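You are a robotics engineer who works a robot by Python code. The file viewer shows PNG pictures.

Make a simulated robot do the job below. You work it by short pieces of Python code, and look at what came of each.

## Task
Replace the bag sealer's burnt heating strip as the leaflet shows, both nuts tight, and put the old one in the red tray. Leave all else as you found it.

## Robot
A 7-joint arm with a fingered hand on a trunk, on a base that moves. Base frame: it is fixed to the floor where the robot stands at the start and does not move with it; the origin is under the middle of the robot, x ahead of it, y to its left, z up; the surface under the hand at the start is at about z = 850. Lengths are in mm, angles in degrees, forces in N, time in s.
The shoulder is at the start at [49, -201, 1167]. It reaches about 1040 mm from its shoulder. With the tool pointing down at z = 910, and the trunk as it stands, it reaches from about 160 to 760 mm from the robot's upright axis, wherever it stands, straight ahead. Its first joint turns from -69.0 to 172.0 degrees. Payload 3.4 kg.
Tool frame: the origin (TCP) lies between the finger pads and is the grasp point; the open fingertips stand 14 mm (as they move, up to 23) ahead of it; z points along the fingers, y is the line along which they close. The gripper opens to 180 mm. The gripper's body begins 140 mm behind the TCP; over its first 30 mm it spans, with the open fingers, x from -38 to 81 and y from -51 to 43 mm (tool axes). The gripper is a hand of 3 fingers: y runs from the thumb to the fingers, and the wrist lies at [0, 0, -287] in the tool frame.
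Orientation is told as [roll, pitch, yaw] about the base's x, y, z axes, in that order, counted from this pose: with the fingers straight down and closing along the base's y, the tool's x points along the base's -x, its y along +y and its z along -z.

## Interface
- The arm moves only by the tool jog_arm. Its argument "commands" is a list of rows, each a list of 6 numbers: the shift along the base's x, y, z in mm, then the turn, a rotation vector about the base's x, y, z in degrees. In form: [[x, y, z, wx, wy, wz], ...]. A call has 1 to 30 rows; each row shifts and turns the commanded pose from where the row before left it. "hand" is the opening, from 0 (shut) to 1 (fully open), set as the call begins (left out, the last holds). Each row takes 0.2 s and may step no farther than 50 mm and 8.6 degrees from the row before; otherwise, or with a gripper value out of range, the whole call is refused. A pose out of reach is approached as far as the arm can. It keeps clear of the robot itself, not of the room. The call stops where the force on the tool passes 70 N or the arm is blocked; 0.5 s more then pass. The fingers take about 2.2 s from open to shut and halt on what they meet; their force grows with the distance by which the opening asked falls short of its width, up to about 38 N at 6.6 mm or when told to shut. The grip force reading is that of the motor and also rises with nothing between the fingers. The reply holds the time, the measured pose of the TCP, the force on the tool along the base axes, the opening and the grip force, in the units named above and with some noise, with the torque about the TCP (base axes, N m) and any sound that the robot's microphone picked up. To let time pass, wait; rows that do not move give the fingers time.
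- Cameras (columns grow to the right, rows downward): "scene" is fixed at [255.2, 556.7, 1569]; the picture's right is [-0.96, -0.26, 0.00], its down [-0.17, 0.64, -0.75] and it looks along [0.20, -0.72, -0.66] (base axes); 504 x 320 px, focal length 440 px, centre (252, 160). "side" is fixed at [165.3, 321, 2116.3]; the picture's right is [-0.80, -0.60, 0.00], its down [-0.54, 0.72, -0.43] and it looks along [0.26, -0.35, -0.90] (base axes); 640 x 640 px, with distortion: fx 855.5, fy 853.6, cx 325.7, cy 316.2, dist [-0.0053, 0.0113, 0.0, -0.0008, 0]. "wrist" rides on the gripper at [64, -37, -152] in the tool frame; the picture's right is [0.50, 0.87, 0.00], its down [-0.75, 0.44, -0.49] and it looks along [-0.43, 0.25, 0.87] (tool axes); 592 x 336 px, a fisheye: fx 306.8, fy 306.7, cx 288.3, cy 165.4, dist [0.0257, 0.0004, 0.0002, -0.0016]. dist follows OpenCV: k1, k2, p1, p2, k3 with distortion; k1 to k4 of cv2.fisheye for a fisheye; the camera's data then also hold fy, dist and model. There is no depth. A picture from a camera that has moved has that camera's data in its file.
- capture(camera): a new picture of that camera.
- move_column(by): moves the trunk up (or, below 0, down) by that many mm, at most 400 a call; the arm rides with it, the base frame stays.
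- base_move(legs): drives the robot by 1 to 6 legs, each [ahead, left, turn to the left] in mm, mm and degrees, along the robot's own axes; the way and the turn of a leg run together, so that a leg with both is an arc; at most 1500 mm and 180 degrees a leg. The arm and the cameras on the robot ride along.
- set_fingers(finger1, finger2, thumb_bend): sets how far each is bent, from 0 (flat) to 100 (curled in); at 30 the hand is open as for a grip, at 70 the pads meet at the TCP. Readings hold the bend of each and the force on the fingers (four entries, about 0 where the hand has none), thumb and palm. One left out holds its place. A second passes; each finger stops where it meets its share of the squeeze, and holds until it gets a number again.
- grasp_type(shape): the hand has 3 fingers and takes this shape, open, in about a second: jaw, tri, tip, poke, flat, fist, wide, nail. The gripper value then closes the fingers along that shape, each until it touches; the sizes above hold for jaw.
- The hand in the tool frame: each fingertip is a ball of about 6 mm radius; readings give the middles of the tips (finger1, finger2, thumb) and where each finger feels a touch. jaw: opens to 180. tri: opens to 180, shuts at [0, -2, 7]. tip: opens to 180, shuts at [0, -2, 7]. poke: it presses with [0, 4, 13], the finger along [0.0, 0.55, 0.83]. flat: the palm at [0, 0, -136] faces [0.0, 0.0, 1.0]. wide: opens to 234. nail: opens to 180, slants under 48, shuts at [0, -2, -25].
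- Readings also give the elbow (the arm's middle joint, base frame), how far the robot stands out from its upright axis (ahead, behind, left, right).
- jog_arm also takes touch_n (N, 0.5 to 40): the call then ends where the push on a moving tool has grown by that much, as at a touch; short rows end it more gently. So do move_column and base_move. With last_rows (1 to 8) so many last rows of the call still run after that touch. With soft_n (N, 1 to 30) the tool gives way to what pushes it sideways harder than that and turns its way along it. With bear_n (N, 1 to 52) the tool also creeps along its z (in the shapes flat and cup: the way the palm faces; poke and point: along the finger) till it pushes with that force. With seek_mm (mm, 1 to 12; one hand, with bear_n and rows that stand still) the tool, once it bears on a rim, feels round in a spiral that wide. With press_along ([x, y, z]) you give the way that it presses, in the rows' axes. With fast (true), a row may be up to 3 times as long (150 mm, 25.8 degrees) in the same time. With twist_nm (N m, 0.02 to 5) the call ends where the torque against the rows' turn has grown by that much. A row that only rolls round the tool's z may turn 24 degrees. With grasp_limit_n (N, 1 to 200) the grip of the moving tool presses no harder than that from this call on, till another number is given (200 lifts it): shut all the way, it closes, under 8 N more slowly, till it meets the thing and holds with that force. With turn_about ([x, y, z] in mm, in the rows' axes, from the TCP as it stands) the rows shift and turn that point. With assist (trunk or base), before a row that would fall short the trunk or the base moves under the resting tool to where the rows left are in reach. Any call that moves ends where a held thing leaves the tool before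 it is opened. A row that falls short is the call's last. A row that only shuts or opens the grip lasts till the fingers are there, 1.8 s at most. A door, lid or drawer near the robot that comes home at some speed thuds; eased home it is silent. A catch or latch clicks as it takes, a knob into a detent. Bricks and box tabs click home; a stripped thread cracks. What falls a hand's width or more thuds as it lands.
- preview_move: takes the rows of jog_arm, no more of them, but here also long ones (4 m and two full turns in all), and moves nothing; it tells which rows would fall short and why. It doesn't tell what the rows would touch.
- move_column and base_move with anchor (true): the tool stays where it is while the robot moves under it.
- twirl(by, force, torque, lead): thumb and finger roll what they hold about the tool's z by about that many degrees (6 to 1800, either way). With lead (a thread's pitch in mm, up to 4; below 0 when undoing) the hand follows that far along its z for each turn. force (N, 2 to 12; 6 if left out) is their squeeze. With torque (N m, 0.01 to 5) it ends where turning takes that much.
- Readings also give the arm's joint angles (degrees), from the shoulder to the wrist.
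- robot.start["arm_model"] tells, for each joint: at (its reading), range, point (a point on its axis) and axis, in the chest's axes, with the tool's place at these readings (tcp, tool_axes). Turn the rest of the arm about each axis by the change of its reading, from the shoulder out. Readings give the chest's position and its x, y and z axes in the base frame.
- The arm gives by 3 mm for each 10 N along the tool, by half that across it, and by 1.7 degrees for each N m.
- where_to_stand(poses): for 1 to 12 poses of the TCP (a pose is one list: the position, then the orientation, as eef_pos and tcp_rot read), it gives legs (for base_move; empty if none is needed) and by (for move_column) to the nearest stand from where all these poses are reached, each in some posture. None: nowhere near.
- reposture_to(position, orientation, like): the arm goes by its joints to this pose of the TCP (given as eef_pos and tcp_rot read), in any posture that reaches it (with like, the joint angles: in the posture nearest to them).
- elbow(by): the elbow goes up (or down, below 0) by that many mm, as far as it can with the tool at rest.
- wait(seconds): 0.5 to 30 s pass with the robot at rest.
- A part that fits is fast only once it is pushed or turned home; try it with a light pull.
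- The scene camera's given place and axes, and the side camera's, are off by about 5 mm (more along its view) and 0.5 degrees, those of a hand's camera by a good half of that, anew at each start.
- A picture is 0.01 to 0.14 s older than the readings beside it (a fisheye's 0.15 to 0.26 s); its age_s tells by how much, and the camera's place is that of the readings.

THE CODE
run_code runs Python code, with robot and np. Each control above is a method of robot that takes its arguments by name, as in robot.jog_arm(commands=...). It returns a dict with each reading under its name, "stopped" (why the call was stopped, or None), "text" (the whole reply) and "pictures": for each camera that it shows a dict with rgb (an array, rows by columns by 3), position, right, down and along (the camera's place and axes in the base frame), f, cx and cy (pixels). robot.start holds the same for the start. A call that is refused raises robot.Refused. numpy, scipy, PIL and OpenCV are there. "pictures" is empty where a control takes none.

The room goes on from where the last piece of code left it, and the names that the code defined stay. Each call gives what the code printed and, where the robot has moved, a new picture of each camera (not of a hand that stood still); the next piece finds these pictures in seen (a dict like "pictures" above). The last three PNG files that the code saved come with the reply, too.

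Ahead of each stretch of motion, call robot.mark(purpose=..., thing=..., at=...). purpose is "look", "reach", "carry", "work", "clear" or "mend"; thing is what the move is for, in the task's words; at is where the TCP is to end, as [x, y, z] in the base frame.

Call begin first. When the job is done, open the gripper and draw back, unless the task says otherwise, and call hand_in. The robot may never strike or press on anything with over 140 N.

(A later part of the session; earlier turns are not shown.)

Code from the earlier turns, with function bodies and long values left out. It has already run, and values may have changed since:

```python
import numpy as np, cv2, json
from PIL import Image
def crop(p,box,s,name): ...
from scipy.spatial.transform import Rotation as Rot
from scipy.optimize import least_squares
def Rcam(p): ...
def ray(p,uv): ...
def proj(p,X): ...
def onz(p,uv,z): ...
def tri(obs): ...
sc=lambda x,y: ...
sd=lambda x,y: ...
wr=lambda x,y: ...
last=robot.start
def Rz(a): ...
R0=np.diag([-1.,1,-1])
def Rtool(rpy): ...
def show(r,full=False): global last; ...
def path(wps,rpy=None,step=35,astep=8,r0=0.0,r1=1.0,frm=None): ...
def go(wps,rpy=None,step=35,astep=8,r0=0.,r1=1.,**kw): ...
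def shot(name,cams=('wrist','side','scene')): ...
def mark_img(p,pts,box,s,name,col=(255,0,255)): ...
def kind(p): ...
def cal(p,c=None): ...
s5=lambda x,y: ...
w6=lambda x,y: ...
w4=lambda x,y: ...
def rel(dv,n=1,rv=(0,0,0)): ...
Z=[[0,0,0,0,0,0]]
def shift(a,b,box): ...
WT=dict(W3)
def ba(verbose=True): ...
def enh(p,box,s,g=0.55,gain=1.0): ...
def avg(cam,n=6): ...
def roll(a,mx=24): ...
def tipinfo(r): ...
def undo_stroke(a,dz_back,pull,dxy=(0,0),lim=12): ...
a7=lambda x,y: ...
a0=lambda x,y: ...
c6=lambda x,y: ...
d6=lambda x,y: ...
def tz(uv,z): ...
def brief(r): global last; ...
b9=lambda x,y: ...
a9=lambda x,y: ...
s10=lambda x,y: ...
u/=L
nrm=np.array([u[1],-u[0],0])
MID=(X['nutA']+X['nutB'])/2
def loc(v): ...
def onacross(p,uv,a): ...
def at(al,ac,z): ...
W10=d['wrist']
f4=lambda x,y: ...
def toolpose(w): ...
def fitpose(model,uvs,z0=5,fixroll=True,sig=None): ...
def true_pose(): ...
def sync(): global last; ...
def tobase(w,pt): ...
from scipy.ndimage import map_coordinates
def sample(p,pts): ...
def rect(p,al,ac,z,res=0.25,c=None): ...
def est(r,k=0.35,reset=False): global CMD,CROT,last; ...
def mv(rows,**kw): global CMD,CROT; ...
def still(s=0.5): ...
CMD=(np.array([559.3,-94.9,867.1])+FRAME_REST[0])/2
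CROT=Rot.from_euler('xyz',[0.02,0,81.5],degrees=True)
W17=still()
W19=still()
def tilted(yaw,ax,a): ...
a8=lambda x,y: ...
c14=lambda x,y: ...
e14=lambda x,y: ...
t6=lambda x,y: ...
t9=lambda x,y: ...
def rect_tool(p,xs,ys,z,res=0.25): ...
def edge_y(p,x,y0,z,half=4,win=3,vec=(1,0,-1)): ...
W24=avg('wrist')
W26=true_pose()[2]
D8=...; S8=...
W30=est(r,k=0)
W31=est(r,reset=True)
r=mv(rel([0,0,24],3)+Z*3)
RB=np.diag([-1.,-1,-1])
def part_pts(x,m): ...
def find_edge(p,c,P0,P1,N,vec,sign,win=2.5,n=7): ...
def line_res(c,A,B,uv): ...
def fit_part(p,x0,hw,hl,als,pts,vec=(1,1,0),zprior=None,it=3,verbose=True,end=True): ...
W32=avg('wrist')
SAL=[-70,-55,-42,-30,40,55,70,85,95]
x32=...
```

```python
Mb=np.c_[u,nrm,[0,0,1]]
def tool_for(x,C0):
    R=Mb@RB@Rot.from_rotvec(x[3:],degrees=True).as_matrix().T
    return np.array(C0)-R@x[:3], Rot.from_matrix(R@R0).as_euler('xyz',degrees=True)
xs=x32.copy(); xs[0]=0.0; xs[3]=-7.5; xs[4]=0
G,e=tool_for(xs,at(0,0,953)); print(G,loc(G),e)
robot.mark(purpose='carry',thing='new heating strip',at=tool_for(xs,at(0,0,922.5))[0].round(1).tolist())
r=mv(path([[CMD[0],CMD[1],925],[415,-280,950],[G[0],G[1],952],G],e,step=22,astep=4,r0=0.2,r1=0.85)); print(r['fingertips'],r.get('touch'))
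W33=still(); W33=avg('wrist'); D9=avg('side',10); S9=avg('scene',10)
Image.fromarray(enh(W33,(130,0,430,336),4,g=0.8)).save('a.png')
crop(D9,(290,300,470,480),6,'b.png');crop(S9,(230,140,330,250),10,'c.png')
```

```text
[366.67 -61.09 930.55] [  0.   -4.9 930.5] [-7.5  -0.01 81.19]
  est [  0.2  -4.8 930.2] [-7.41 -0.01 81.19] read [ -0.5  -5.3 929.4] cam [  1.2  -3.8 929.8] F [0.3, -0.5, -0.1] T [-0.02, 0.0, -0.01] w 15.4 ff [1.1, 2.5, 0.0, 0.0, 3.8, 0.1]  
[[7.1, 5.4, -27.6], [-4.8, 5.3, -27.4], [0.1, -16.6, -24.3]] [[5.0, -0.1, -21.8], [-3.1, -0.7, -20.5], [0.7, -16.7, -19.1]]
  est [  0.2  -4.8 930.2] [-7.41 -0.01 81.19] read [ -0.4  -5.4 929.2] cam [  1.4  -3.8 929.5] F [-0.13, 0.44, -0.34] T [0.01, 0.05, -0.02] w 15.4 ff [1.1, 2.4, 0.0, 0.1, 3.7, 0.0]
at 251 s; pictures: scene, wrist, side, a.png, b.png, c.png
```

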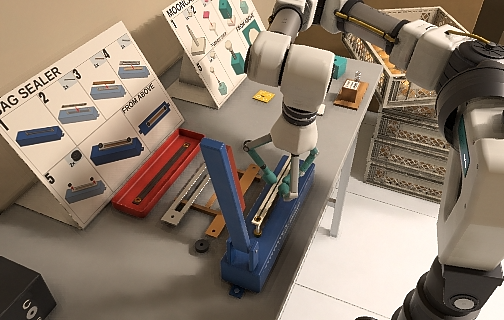

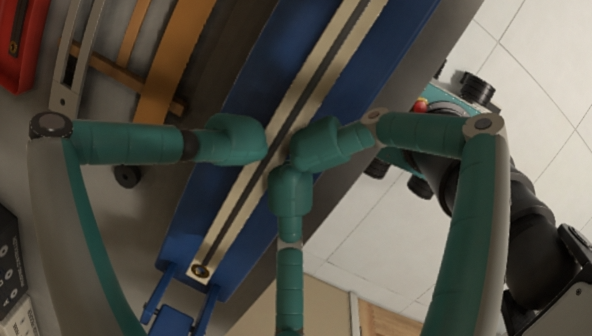

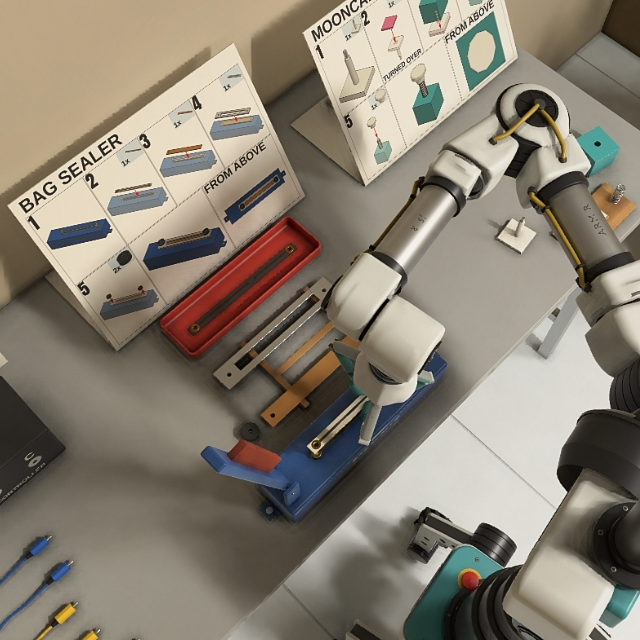

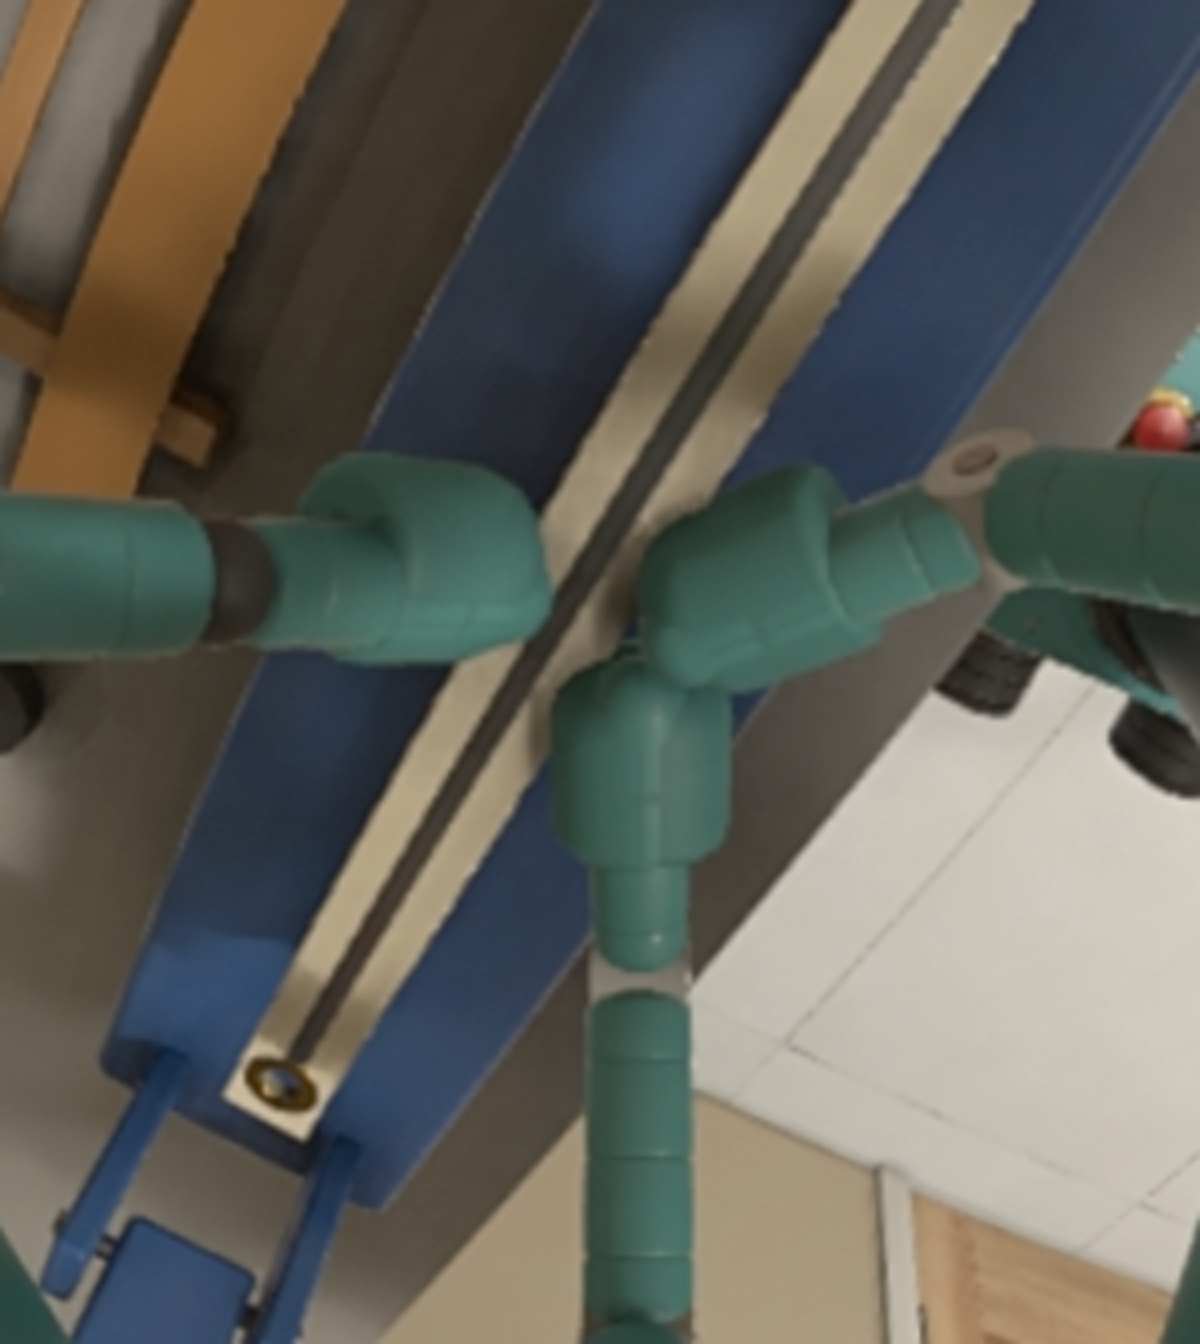

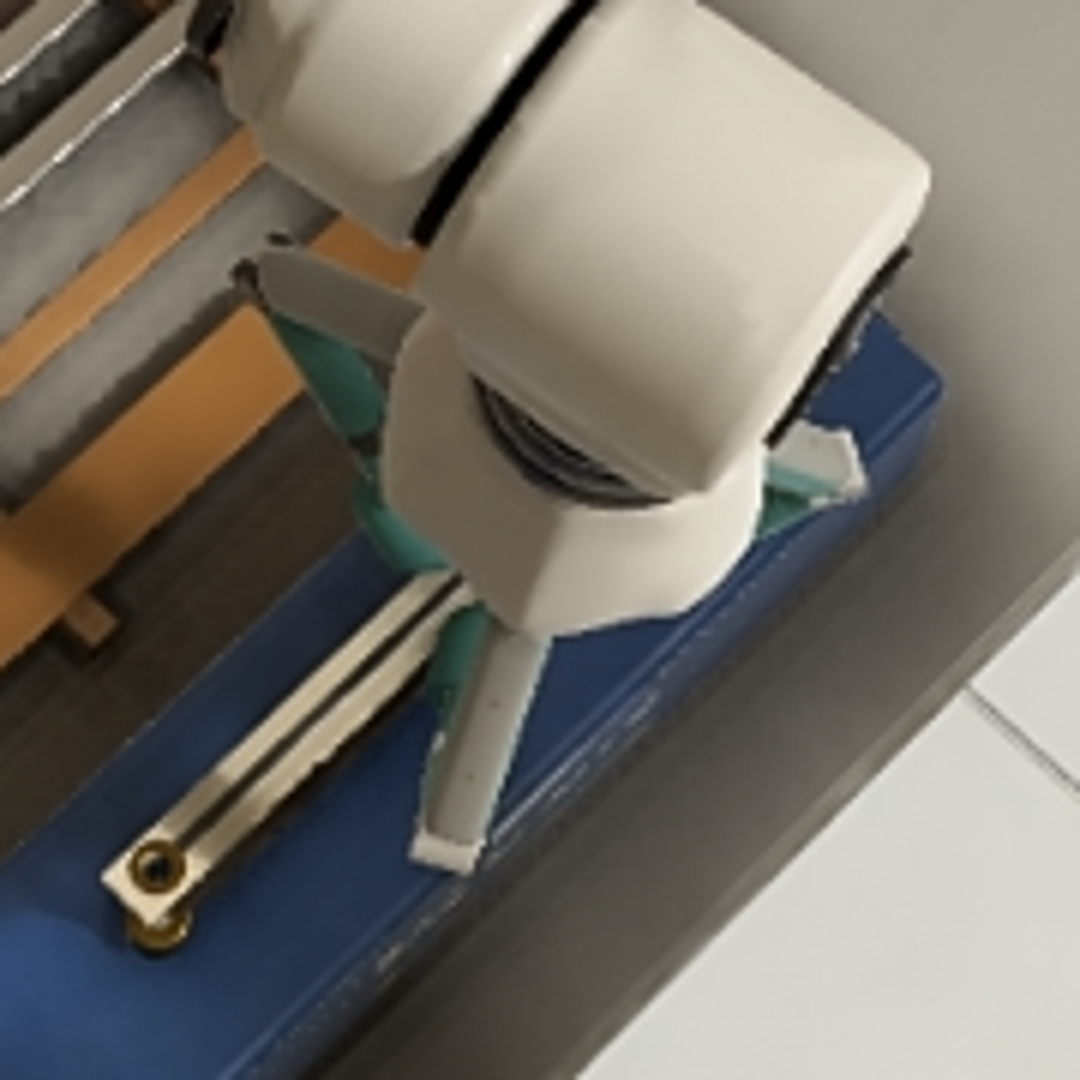

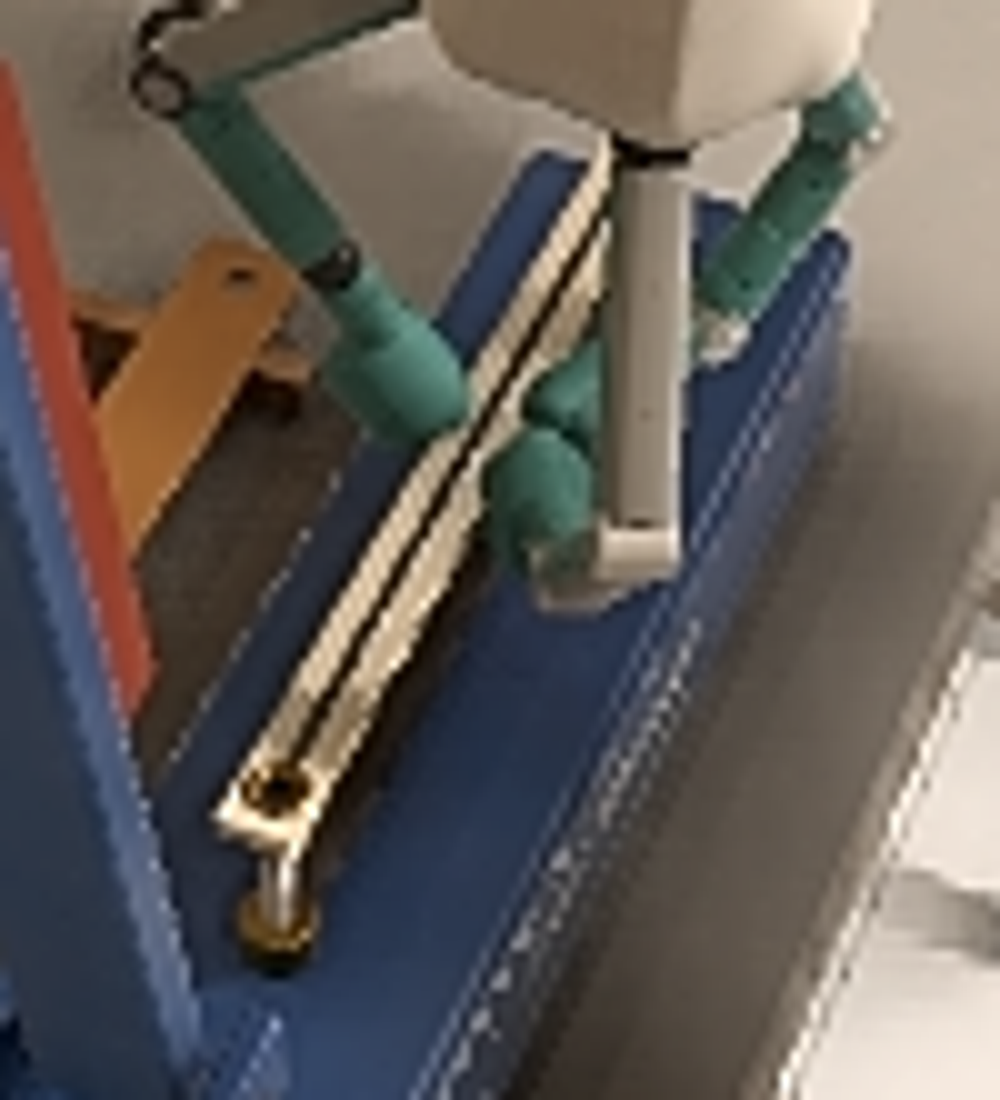

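```python
def zoom(p,cen,half,s,marks=(),g=0.7,gain=1.0,circ=()):
    box=(int(cen[0]-half),int(cen[1]-half),int(cen[0]+half),int(cen[1]+half)); im=enh(p,box,s,g,gain).copy()
    for q in marks: cv2.drawMarker(im,(int(round((q[0]-box[0])*s)),int(round((q[1]-box[1])*s))),(255,0,255),cv2.MARKER_CROSS,9,1)
    for Q in circ: cv2.polylines(im,[np.round((Q-box[:2])*s*16).astype(np.int32)],True,(0,255,0),1,cv2.LINE_AA,4)
    return im
def ring(cen,r,c): t=np.linspace(0,2*np.pi,40); return proj(c,np.array(cen)+r*np.c_[np.cos(t),np.sin(t),0*t])
rows=[]
for ref,cur in [(D8,D9),(S8,S9)]:
    c=cal(ref); row=[]
    for p,al,circ in [(ref,105,[(941,2.5),(919.3,8)]),(cur,105,[(953,7),(953,3.8)]),(ref,-105,[(941,2.5),(919.3,8)])]:
        row.append(zoom(p,proj(c,at(al,0,938)),12,22,circ=[ring(at(al,0,z),r,c) for z,r in circ]))
    rows.append(np.hstack(row))
Image.fromarray(np.vstack(rows)).save('a.png')
x33=fit_part(W33,x32,8,115.5,SAL,[((105,0,0),f4(280,1083),0.4)],zprior=(-22.2,0.7))
```

```text
part [  2.85  -8.07 -22.57  -9.13  -0.31  -0.13] +- [1.52 0.1  0.49 2.09 0.53 0.07] res [-0.  -0.2 -0.1  0.1  0.1  0.1  0.5 -0.  -0.  -0.2 -0.  -0.2 -0.1  0.2 -0.1 -0.  -0.   0.  -0.  -0.1  0.2  0.5 -0.1 -0.1]
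at 251 s; pictures: a.png
```

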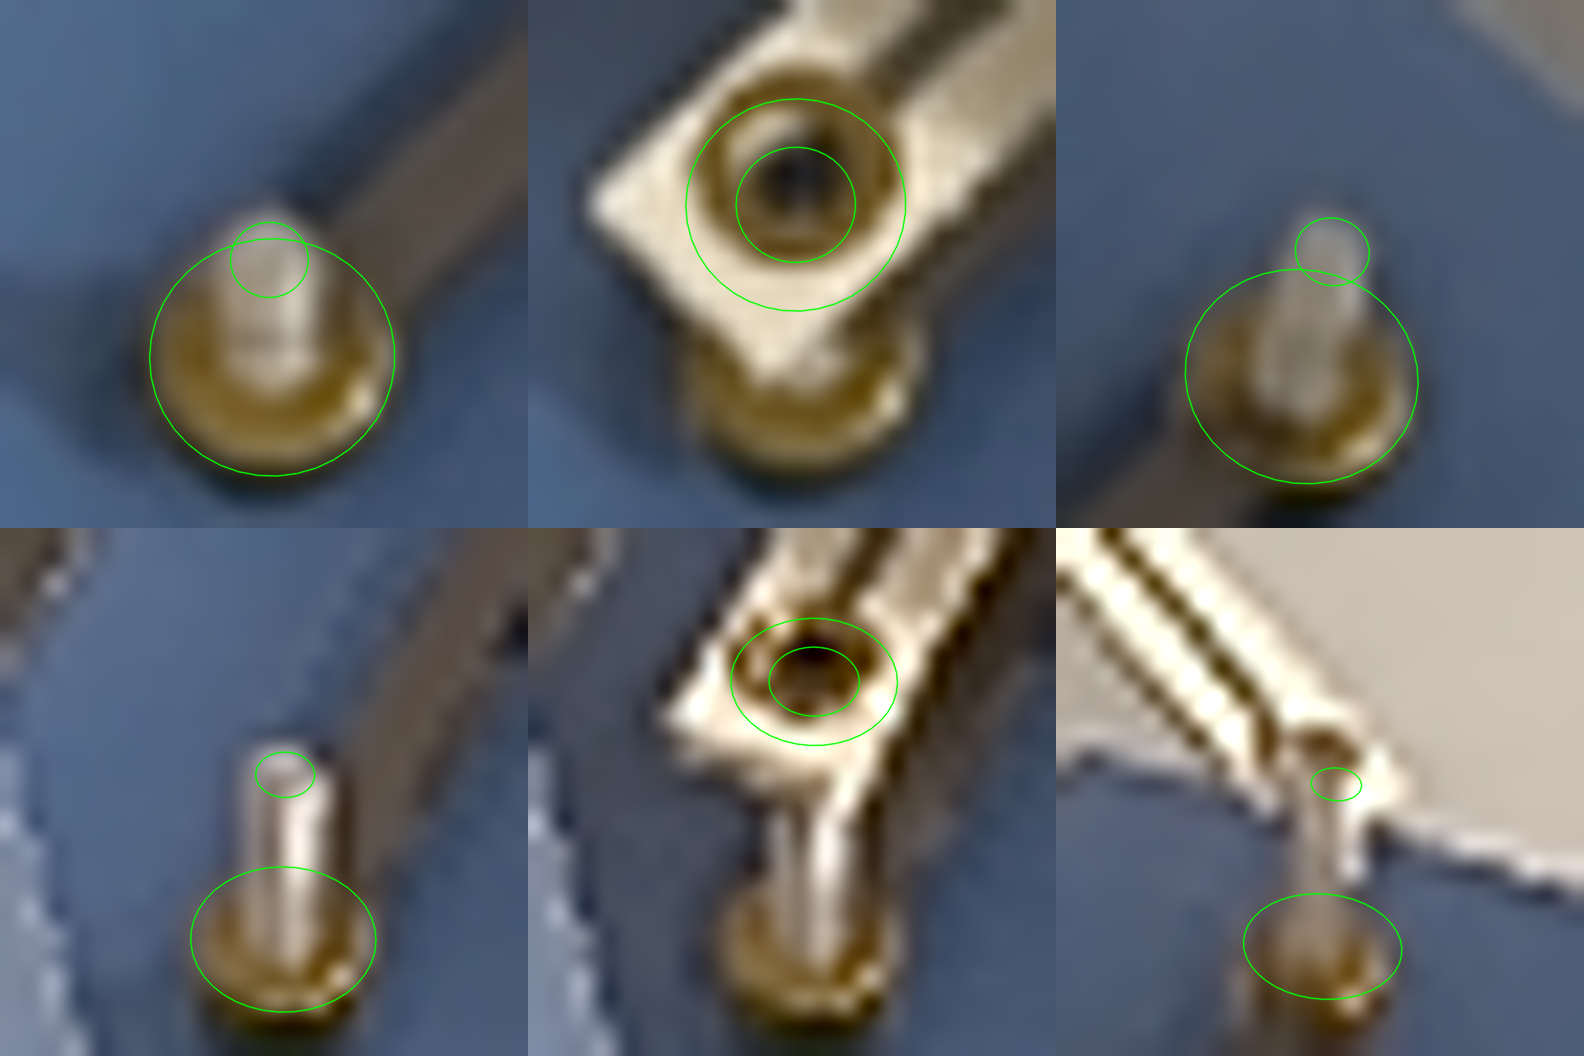

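```python
def cam_at(pos,R):
    c=cal(WT); q=dict(c); q['position']=pos+R@c['position']; q['right'],q['down'],q['along']=Rcam(c)@R.T; return q
def L2B(m): m=np.atleast_2d(np.array(m,float)); return MID*[1,1,0]+m@Mb.T
def body_edges(p,pos,R,hw=38.5,z=907.0,als=(-85,-70,-55,-40,-25,45,60,80,100,120,140,165)):
    c=cam_at(pos,R); out=[]
    for s in (1,-1):
        for a in als:
            A,B=L2B([(a-5,s*hw,z),(a+5,s*hw,z)])
            # skip places that a finger hides
            q=proj(c,np.array([A+s*nrm*4,B+s*nrm*4,A-s*nrm*4,B-s*nrm*4])).astype(int)
            if q.min()<1 or q[:,0].max()>590 or q[:,1].max()>334: continue
            col=p['rgb'][q[:,1],q[:,0]].astype(int)
            if (col[:,1]-col[:,0]>15).any() and ((col[:,1]-col[:,0]>15)&(col[:,1]>col[:,2]-3)).any(): continue
            e=find_edge(p,c,A,B,s*nrm,(-1,0,1),-1,win=3)
            if e is not None and e[1]>8: out.append((a,s,e[0]))
    return out
def body_report(name,p,pos,rot):
    R=Rtool(rot); c=cam_at(np.array(pos),R); E=body_edges(p,np.array(pos),R); o={}
    for s in (1,-1):
        Q=np.array([loc_(onz(c,uv,907)) for a,t,uv in E if t==s]); k=np.polyfit(Q[:,0],Q[:,1],1); o[s]=k
        o[s,'r']=(len(Q),np.std(Q[:,1]-np.polyval(k,Q[:,0])).round(2))
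    m=(o[1]+o[-1])/2; w=(o[1]-o[-1])
    print(name,'centre at B,A',np.polyval(m,[-105,105]).round(2),'width at B,A',np.polyval(w,[-105,105]).round(2),o[1,'r'],o[-1,'r']); return m
def loc_(v): v=np.array(v); return np.array([(v-MID)@u,(v-MID)@nrm,v[2]])
p10,R10=toolpose(W10); e10=Rot.from_matrix(R10@R0).as_euler('xyz',degrees=True)
body_report('W10',W10,p10,e10)
c=cam_at(p10,R10); print('  studs in W10',loc(onz(c,f4(897,42),941)),loc(onz(c,f4(259,1102),941)))
for n,p,l,e_ in [('W17',W17,(-0.2,-2.6,929.7),(0.07,-0.01,81.43)),('W19',W19,(0,-5.7,930),(0.09,-0.01,81.47)),('W24',W24,(0,-3.9,928.2),(-0.08,0.08,81.51)),('W26',W26,(-1.7,-6.5,961.4),(-0.09,0.12,81.58)),('W33',W33,loc_(CMD),last['tcp_rot'])]:
    body_report(n,p,at(*l),e_)
    if n in('W17','W19','W24'):
        q={'W17':(316,1052),'W19':(303,1045),'W24':(311,1054)}[n]; print('  stud A',loc(onz(cam_at(at(*l),Rtool(e_)),f4(*q),941)))
```

```text
W10 centre at B,A [0.75 0.76] width at B,A [78.33 77.65] (10, np.float64(0.25)) (7, np.float64(0.17))
  studs in W10 [-104.7    0.6  941. ] [103.7  -0.  941. ]
W17 centre at B,A [-0.04  0.13] width at B,A [78.5  77.56] (10, np.float64(0.23)) (7, np.float64(0.11))
  stud A [103.9   0.5 941. ]
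W19 centre at B,A [-0.29 -0.13] width at B,A [77.92 77.26] (10, np.float64(0.22)) (7, np.float64(0.19))
  stud A [104.   -0.1 941. ]
W24 centre at B,A [-0.18 -0.17] width at B,A [78.35 77.73] (10, np.float64(0.23)) (8, np.float64(0.14))
  stud A [103.3  -0.  941. ]
W26 centre at B,A [-0.22 -0.48] width at B,A [79.65 78.84] (8, np.float64(0.2)) (9, np.float64(0.06))
W33 centre at B,A [-0.34 -0.47] width at B,A [78.89 77.96] (9, np.float64(0.26)) (8, np.float64(0.09))
at 251 s; pictures: none, as the robot has not moved
```

```python
def joint(Wp,Dp,Sp,x0,hw,hl,als,wpts,dpts,spts,vec,zprior,dals=(),sals=(),it=3,dvec=None,sign=-1,rollp=None):
    pos0=CMD.copy(); Rr=CROT.as_matrix()@R0; ct=cal(WT); cd=cal(Dp); cs=cal(Sp)
    BE=body_edges(Wp,pos0,Rr)
    def tool(y): return pos0+Mb@y[6:9], Rot.from_rotvec(y[9:12],degrees=True).as_matrix()@Rr
    def base(y,m): p,R=tool(y); return p+part_pts(y[:6],m)@R.T
    y=np.r_[x0,np.zeros(6),39.2,-0.002]
    for k in range(it):
        E=[]
        segs=[((a-4,s*hw,0),(a+4,s*hw,0),(0,s,0)) for a in als for s in (1,-1)]+[((hl,b-2,0),(hl,b+2,0),(1,0,0)) for b in (-0.55*hw,0.55*hw)]
        for A,B,N in segs:
            Pa,Pb=part_pts(y[:6],[A,B]); e=find_edge(Wp,ct,Pa,Pb,part_pts(y[:6],[N])[0]-y[:3],vec,sign,win=2.0)
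            if e is not None: E.append((A,B,e[0]))
        def f(y):
            r=[line_res(ct,*part_pts(y[:6],[A,B]),uv)/0.25 for A,B,uv in E]
            for m,uv,s in wpts: r+=list((proj(ct,part_pts(y[:6],[m]))-uv)/s)
            for m,uv,s in dpts: r+=list((proj(cd,base(y,[m]))-uv)/s)
            for m,uv,s in spts: r+=list((proj(cs,base(y,[m]))-uv)/s)
            c=cam_at(*tool(y))
            for a,s,uv in BE: w=y[12]+y[13]*a; r.append(line_res(c,*L2B([(a-5,s*w,907),(a+5,s*w,907)]),uv)/0.5)
            r+=[(y[2]-zprior[0])/zprior[1],y[3]/20 if rollp is None else (y[3]-rollp[0])/rollp[1]]+list(y[6:9]/0.6)+list(y[9:12]/0.08)
            return np.array(r)
        o=least_squares(f,y,loss='soft_l1'); y=o.x
    Cv=np.linalg.inv(o.jac.T@o.jac)
    g=lambda y:np.ravel([loc_(q) for q in base(y,[(105,0,0),(-105,0,0)])])
    J=np.array([(g(y+1e-4*d)-g(y))/1e-4 for d in np.eye(len(y))]).T; sg=np.sqrt(np.diag(J@Cv@J.T)); H=g(y)
    ed=base(y,[(0,hw,0),(0,-hw,0)]); rl=np.degrees(np.arcsin((ed[0,2]-ed[1,2])/(2*hw)))
    print('part',y[:6].round(2),'tool err',y[6:12].round(2),'cost',round(o.cost,1))
    print('hole A',H[:3].round(2),'+-',sg[:3].round(2),' hole B',H[3:].round(2),'+-',sg[3:].round(2),'roll(+across side up)',round(rl,1))
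    print('res side',[(proj(cd,base(y,[m]))-uv).round(2).tolist() for m,uv,s in dpts],'scene',[(proj(cs,base(y,[m]))-uv).round(2).tolist() for m,uv,s in spts],'wrist',[(proj(ct,part_pts(y[:6],[m]))-uv).round(2).tolist() for m,uv,s in wpts])
    return y,H.reshape(2,3),rl,(lambda m:base(y,m))
def zc(p,al,x,y,half=12,s=22,z=938):
    cen=proj(cal(p),at(al,0,z)); return (int(cen[0]-half)+x/s,int(cen[1]-half)+y/s)
dA=zc(D8,105,797-528,166); sA=zc(S8,105,806-528,662-528); print(dA,sA)
y33,H,rl,BS=joint(W33,D9,S9,x33,8,115.5,SAL,[((105,0,0),f4(280,1083),0.4)],[((105,0,0),dA,0.2)],[((105,0,0),sA,0.3)],(1,1,0),(-22.2,0.7))
def overlay(p,c,BS,hw,hl,box,s,g=0.8):
    im=enh(p,box,s,g).copy(); t=np.linspace(0,1,30)[:,None]
    cs_=np.array([(hl,hw,0),(hl,-hw,0),(-hl,-hw,0),(-hl,hw,0),(hl,hw,0)],float)
    curves=[np.vstack([a+(b-a)*t for a,b in zip(cs_[:-1],cs_[1:])])]
    th=np.linspace(0,2*np.pi,30)
    curves+=[np.c_[a+3.8*np.cos(th),3.8*np.sin(th),0*th] for a in (105,-105)]
    for m in curves: cv2.polylines(im,[np.round((proj(c,BS(m))-box[:2])*s*16).astype(np.int32)],False,(0,255,0),1,cv2.LINE_AA,4)
    return im
Image.fromarray(overlay(S9,cal(S9),BS,8,115.5,(245,140,310,240),12)).save('a.png')
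Image.fromarray(overlay(D9,cal(D9),BS,8,115.5,(300,385,380,465),14)).save('b.png')
```

```text
(316.22727272727275, 444.54545454545456) (257.6363636363636, 219.0909090909091)
part [  2.    -8.04 -22.38  -9.29  -0.09  -0.15] tool err [ 0.34  0.47  0.21  0.01  0.03 -0.03] cost 8.8
hole A [103.46   0.95 953.83] +- [0.46 0.16 0.63]  hole B [-106.54    0.63  953.47] +- [0.46 0.19 1.15] roll(+across side up) -1.9
res side [[0.22, 0.35]] scene [[0.21, -0.17]] wrist [[0.23, 0.84]]
at 251 s; pictures: a.png, b.png
```

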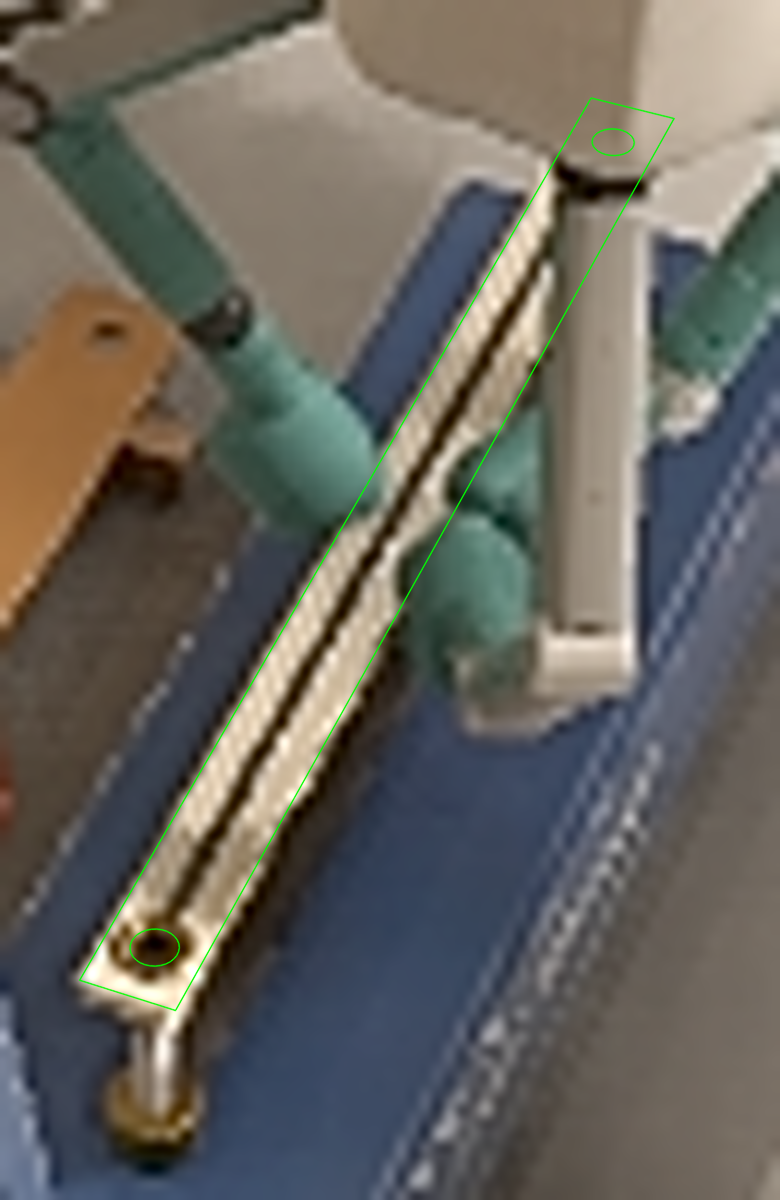

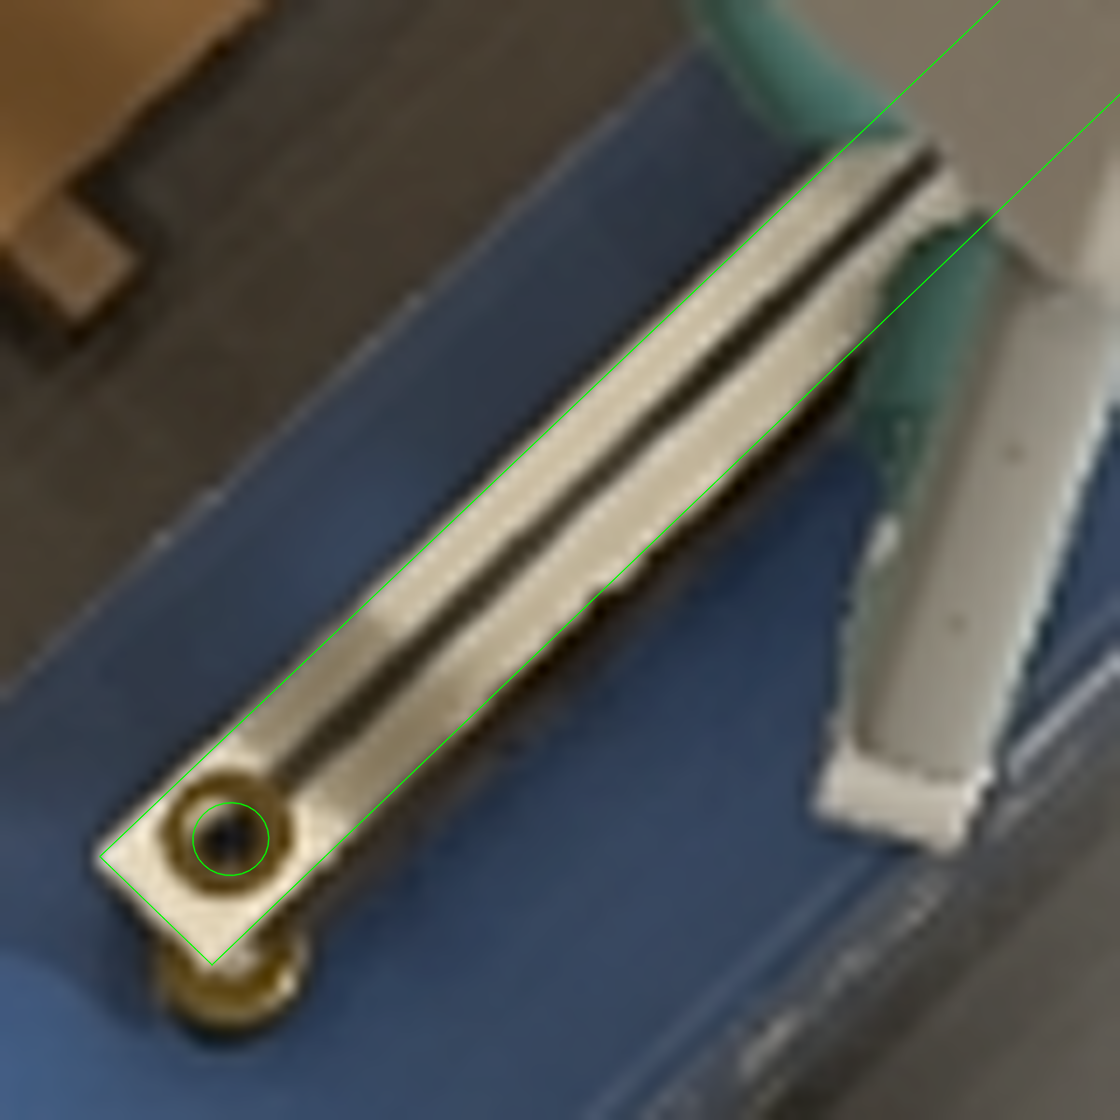

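```python
def mv0(rows,**kw):
    # a fine move: keep the dead-reckoned pose, which is better than either reading over a few mm
    global CMD,CROT
    r=robot.jog_arm(commands=[list(map(float,q)) for q in rows],**kw)
    for q in rows: CMD=CMD+np.array(q[:3]); CROT=Rot.from_rotvec(q[3:],degrees=True)*CROT
    est(r,k=0,reset=bool(r['stopped'])); return r
CMD=CMD+Mb@y33[6:9]
r=mv0(rel(1.5*u-0.9*nrm+[0,0,-7],3,[0,0,0.13])+Z*3)
W34=avg('wrist'); D10=avg('side',10); S10=avg('scene',10)
def triple(Wp,Dp,Sp,z,wc=(200,270),rr=(7,3.8)):
    row=[zoom(p,proj(cal(p),at(105,0,938)),12,22,circ=[ring(at(105,0,z),r_,cal(p)) for r_ in rr]) for p in (Dp,Sp)]
    row.append(zoom(Wp,wc,22,12)); return np.hstack(row)
Image.fromarray(triple(W34,D10,S10,946.8)).save('a.png')
```

```text
est [  2.   -5.2 923.4] [-7.41 -0.01 81.32] read [  1.2  -4.3 921.9] cam [  1.8  -5.3 921.3] F [-0.15, -0.03, -0.52] T [-0.01, -0.01, 0.0] w 15.4 ff [1.1, 2.5, 0.0, 0.1, 3.7, 0.0]
at 253 s; pictures: scene, wrist, side, a.png
```

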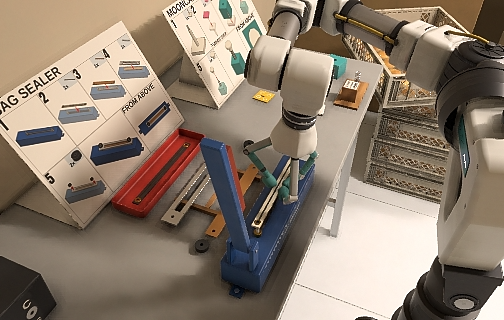

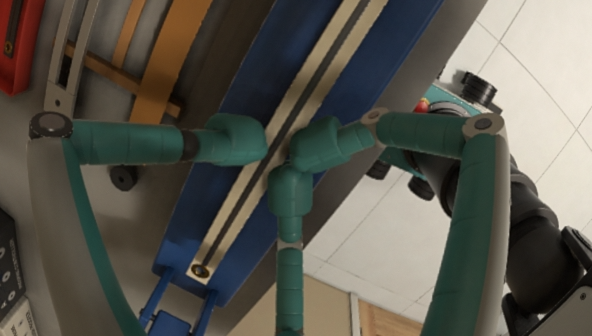

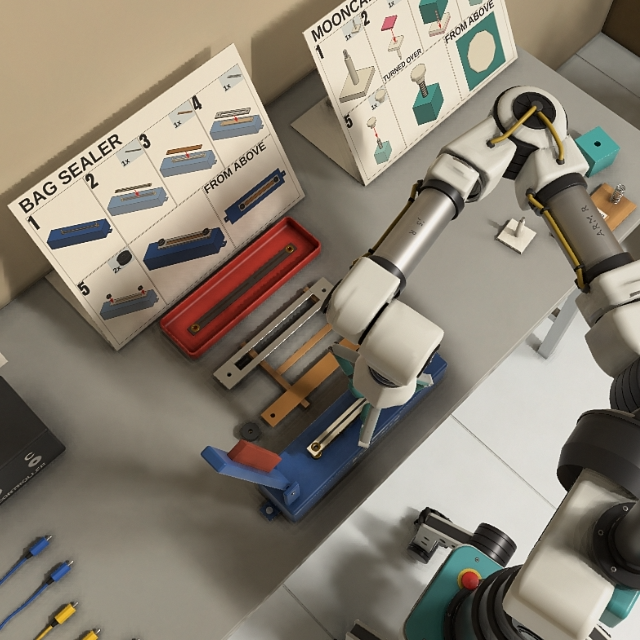

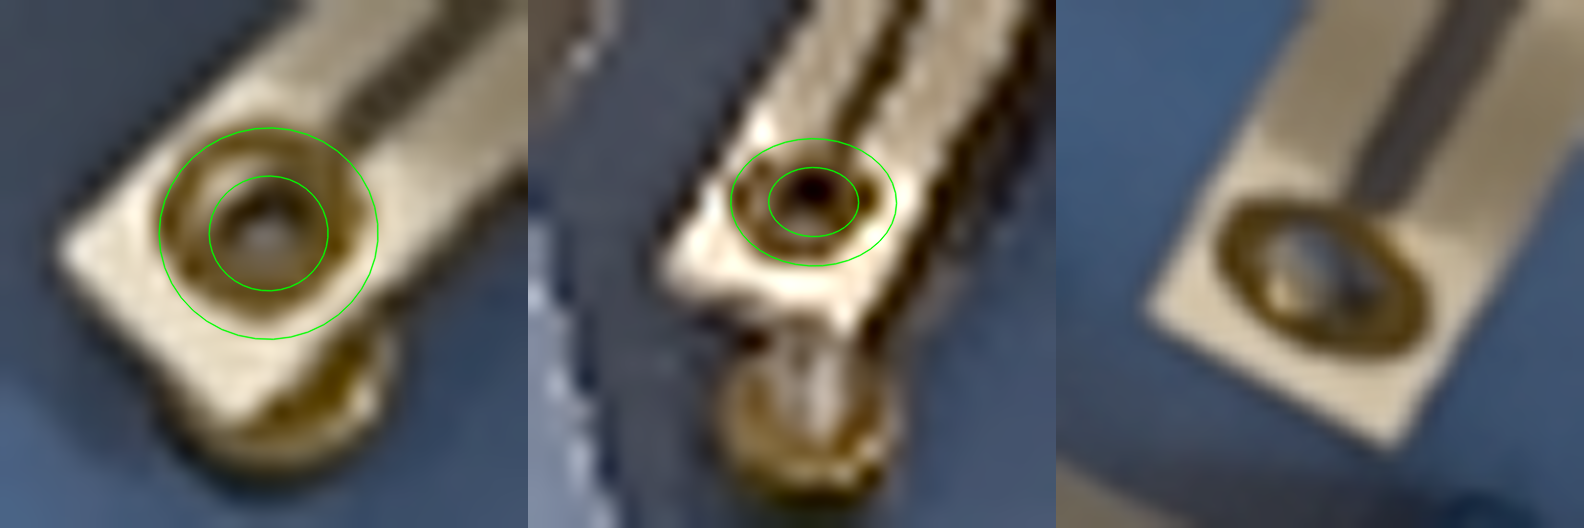

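```python
dA=zc(D8,105,260,218); sA=zc(S8,105,804-528,202)
wA=(178+(1323-1056)/12,248+276/12)
y34,H,rl,BS=joint(W34,D10,S10,y33[:6],8,115.5,SAL,[((105,0,0),wA,0.4)],[((105,0,0),dA,0.2)],[((105,0,0),sA,0.3)],(1,1,0),(-22.2,0.7))
body_report('W34',W34,CMD,last['tcp_rot'])
def wire_across(p,als,z,c=None):
    c=cal(p) if c is None else c; out=[]
    for a in als:
        A,Cc=np.meshgrid(np.linspace(a-8,a+8,17),np.arange(-5,5.01,0.1))
        q=proj(c,L2B(np.c_[A.ravel(),Cc.ravel(),np.full(A.size,z)]))-0.5
        pr=map_coordinates(p['rgb'].astype(float).mean(2),[q[:,1],q[:,0]],order=1).reshape(A.shape).mean(1)
        wgt=np.clip(pr.min()+0.6*(np.percentile(pr,85)-pr.min())-pr,0,None); out.append(round(float((Cc[:,0]*wgt).sum()/wgt.sum()),2))
    return out
print('side wire',wire_across(D10,[85,70,55,40,25],946.8),'before',wire_across(D9,[85,70,55,40,25],953.8))
print('scene wire',wire_across(S10,[85,65,45,25,-20,-40,-60],946.8),'before',wire_across(S9,[85,65,45,25,-20,-40,-60],953.8))
```

```text
part [  2.32  -8.06 -22.49  -9.17  -0.14  -0.16] tool err [ 0.24  0.63  0.07  0.    0.02 -0.11] cost 7.7
hole A [104.89   0.59 947.1 ] +- [0.39 0.16 0.63]  hole B [-105.11    0.46  946.58] +- [0.39 0.22 1.12] roll(+across side up) -1.8
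res side [[0.13, 0.27]] scene [[0.15, -0.27]] wrist [[0.04, 0.55]]
W34 centre at B,A [-0.28 -0.85] width at B,A [78.99 78.11] (8, np.float64(0.22)) (8, np.float64(0.07))
side wire [1.01, 1.16, 1.08, 1.02, 1.08] before [1.41, 1.51, 1.57, 1.5, 1.46]
scene wire [0.79, 0.76, 0.85, 0.81, 0.67, 0.76, 0.14] before [1.17, 1.31, 1.38, 1.36, 0.65, 1.35, 0.23]
at 253 s; pictures: none, as the robot has not moved
```

```python
CMD=CMD+Mb@y34[6:9]
r=mv0(rel(-0.8*nrm+[0,0,-1],2,[0,0,0.05])+rel([0,0,-9],6)+Z*2,touch_n=2); print(r.get('touch'))
W35=avg('wrist'); D11=avg('side',10); S11=avg('scene',10)
Image.fromarray(triple(W35,D11,S11,937)).save('a.png')
x35=fit_part(W35,y34[:6],8,115.5,SAL,[],zprior=(-22.3,0.7))
print('side wire',wire_across(D11,[85,70,55,40,25],937),'scene wire',wire_across(S11,[85,65,45,25,-20,-40,-60],937))
crop(S11,(230,140,330,250),10,'c.png')
```

```text
est [  2.2  -5.4 913.5] [-7.41 -0.01 81.37] read [  0.9  -6.1 912.7] cam [  1.   -5.2 913.1] F [-0.13, 1.66, -0.1] T [-0.01, 0.01, 0.01] w 15.4 ff [1.1, 2.8, 0.0, 0.0, 3.9, 0.0]  
[[6.2, 0.5, -21.6], [-2.7, -0.1, -21.4], [-0.3, -16.0, -19.0]]
part [  3.24  -8.16 -22.87  -9.24  -1.79   0.07] +- [1.62 0.12 0.54 2.06 0.59 0.09] res [-0.1  0.  -0.1 -0.   0.3  0.5 -0.2 -0.1 -0.  -0.  -0.2  0.1  0.   0.2  0.1 -0.1 -0.1  0.  -0.  -0.2 -0.1]
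side wire [1.51, 1.48, 1.24, 1.14, 0.9] scene wire [1.46, 1.42, 1.18, 0.92, 0.1, -0.03, -0.52]
at 255 s; pictures: scene, wrist, side, a.png, c.png
```

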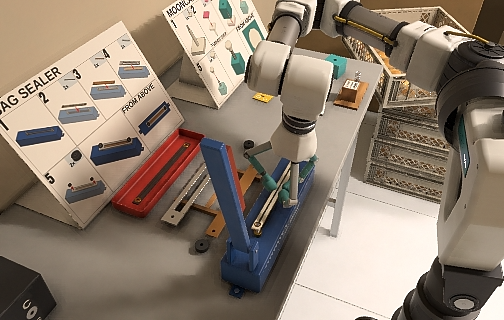

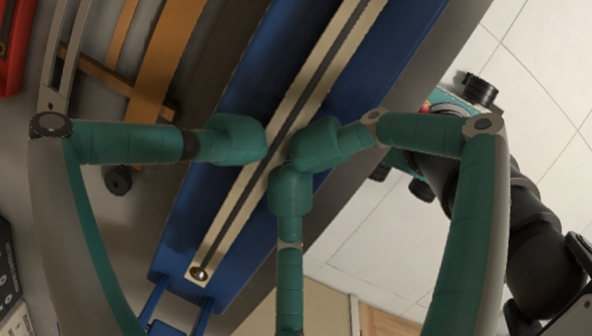

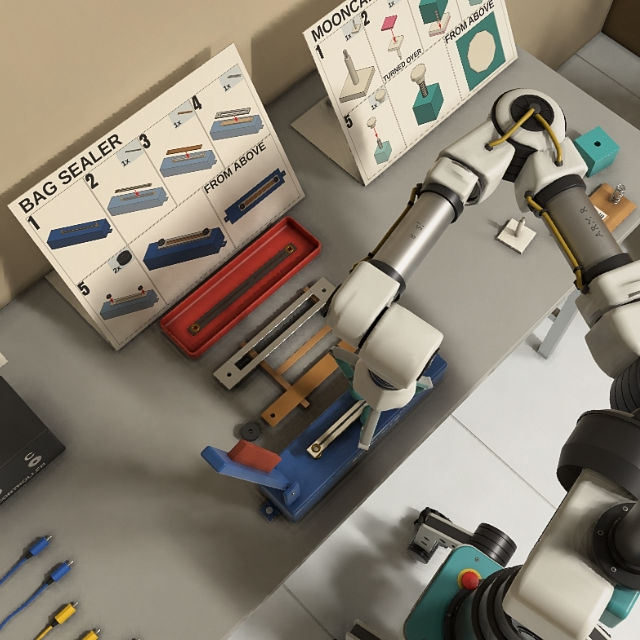

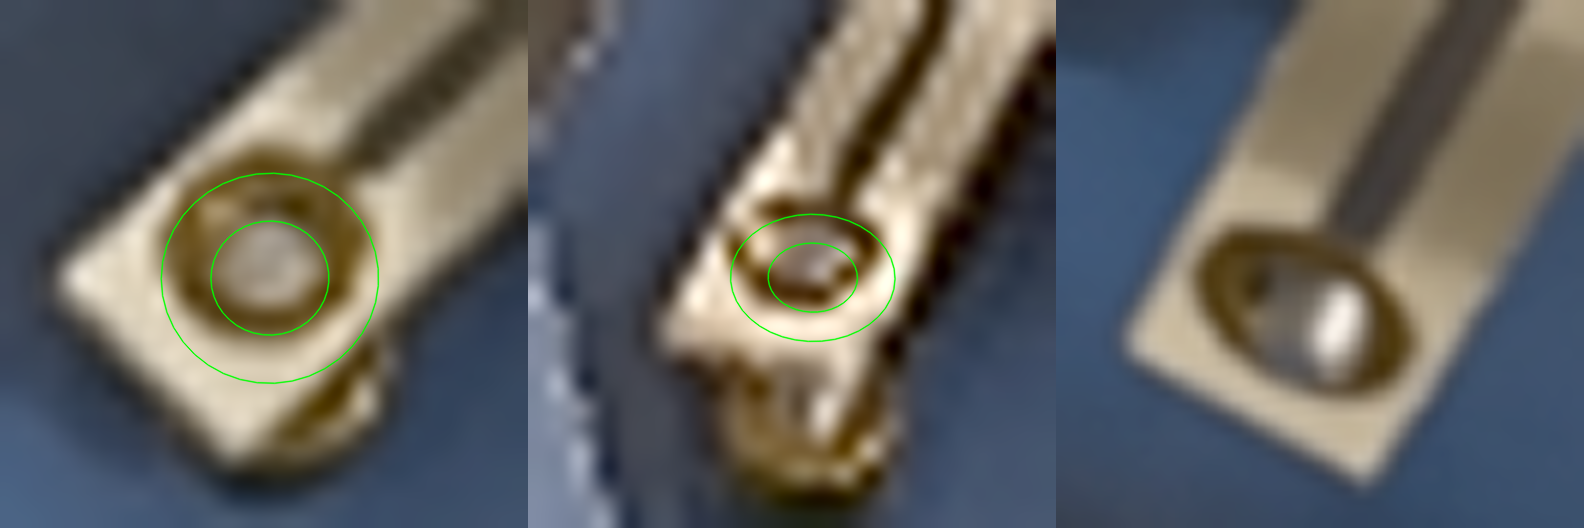

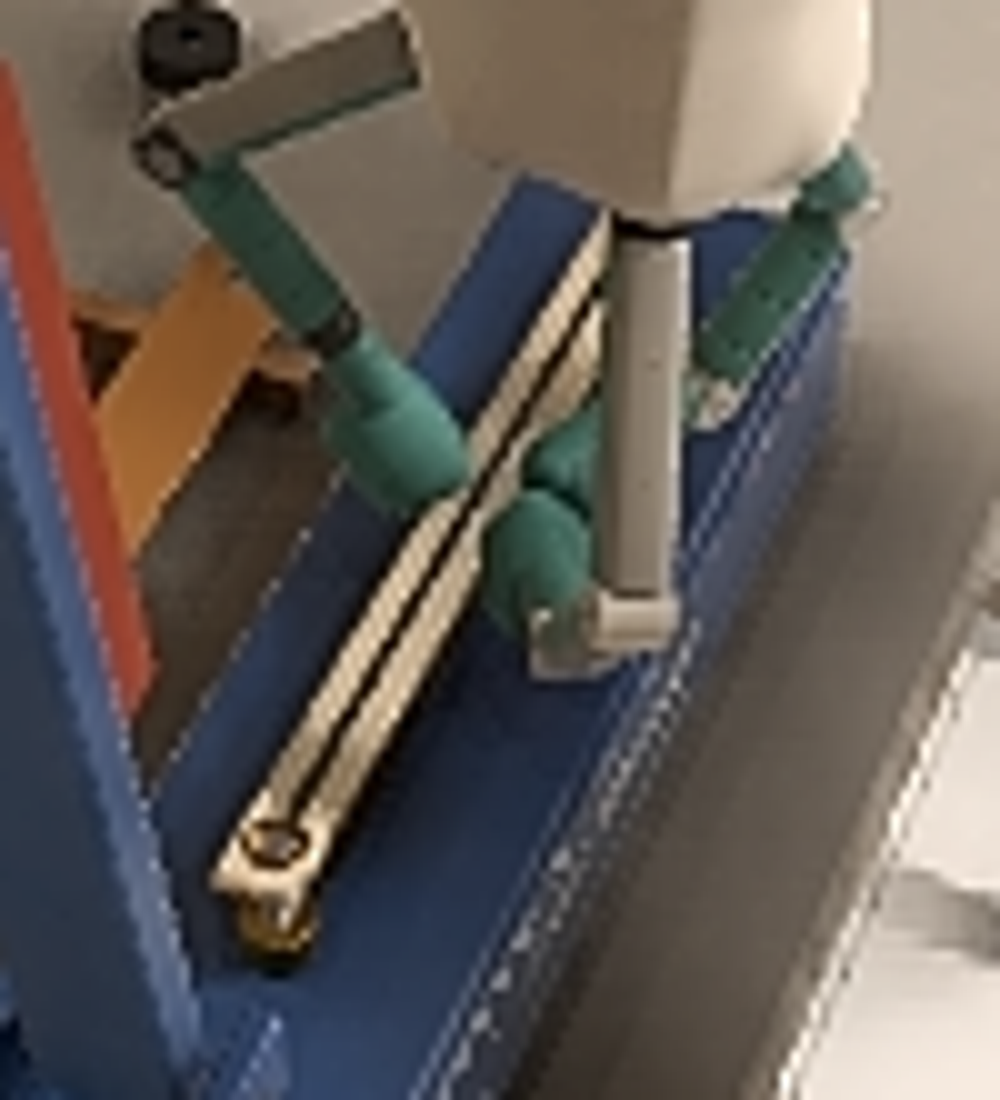

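```python
r=mv0(rel(1.6*u-0.3*nrm,2)+rel([0,0,-8],5)+Z*3,touch_n=3); print(r.get('touch'))
W36=avg('wrist'); D12=avg('side',10); S12=avg('scene',10)
Image.fromarray(triple(W36,D12,S12,929)).save('a.png')
x36=fit_part(W36,x35,8,115.5,SAL,[],zprior=(-22.3,0.7))
crop(S12,(230,140,330,250),10,'c.png')
```

```text
est [  3.8  -5.7 905.5] [-7.41 -0.01 81.37] read [  0.8  -6.  904. ] cam [  2.6  -6.6 904.7] F [0.24, -0.19, -0.36] T [-0.01, 0.0, 0.01] w 15.4 ff [1.1, 2.7, 0.0, 0.0, 3.8, 0.0]  
[[4.9, 0.4, -22.5], [-2.7, -0.2, -21.7], [-0.1, -15.5, -19.6]]
part [  2.73  -8.19 -22.81 -11.19  -1.14  -0.02] +- [1.56 0.1  0.48 2.08 0.54 0.07] res [-0.   0.  -0.   0.  -0.   0.   0.4 -0.3 -0.  -0.1 -0.1 -0.2 -0.   0.1  0.2 -0.  -0.1  0.1 -0.   0.  -0.2 -0.1]
at 257 s; pictures: scene, wrist, side, a.png, c.png
```

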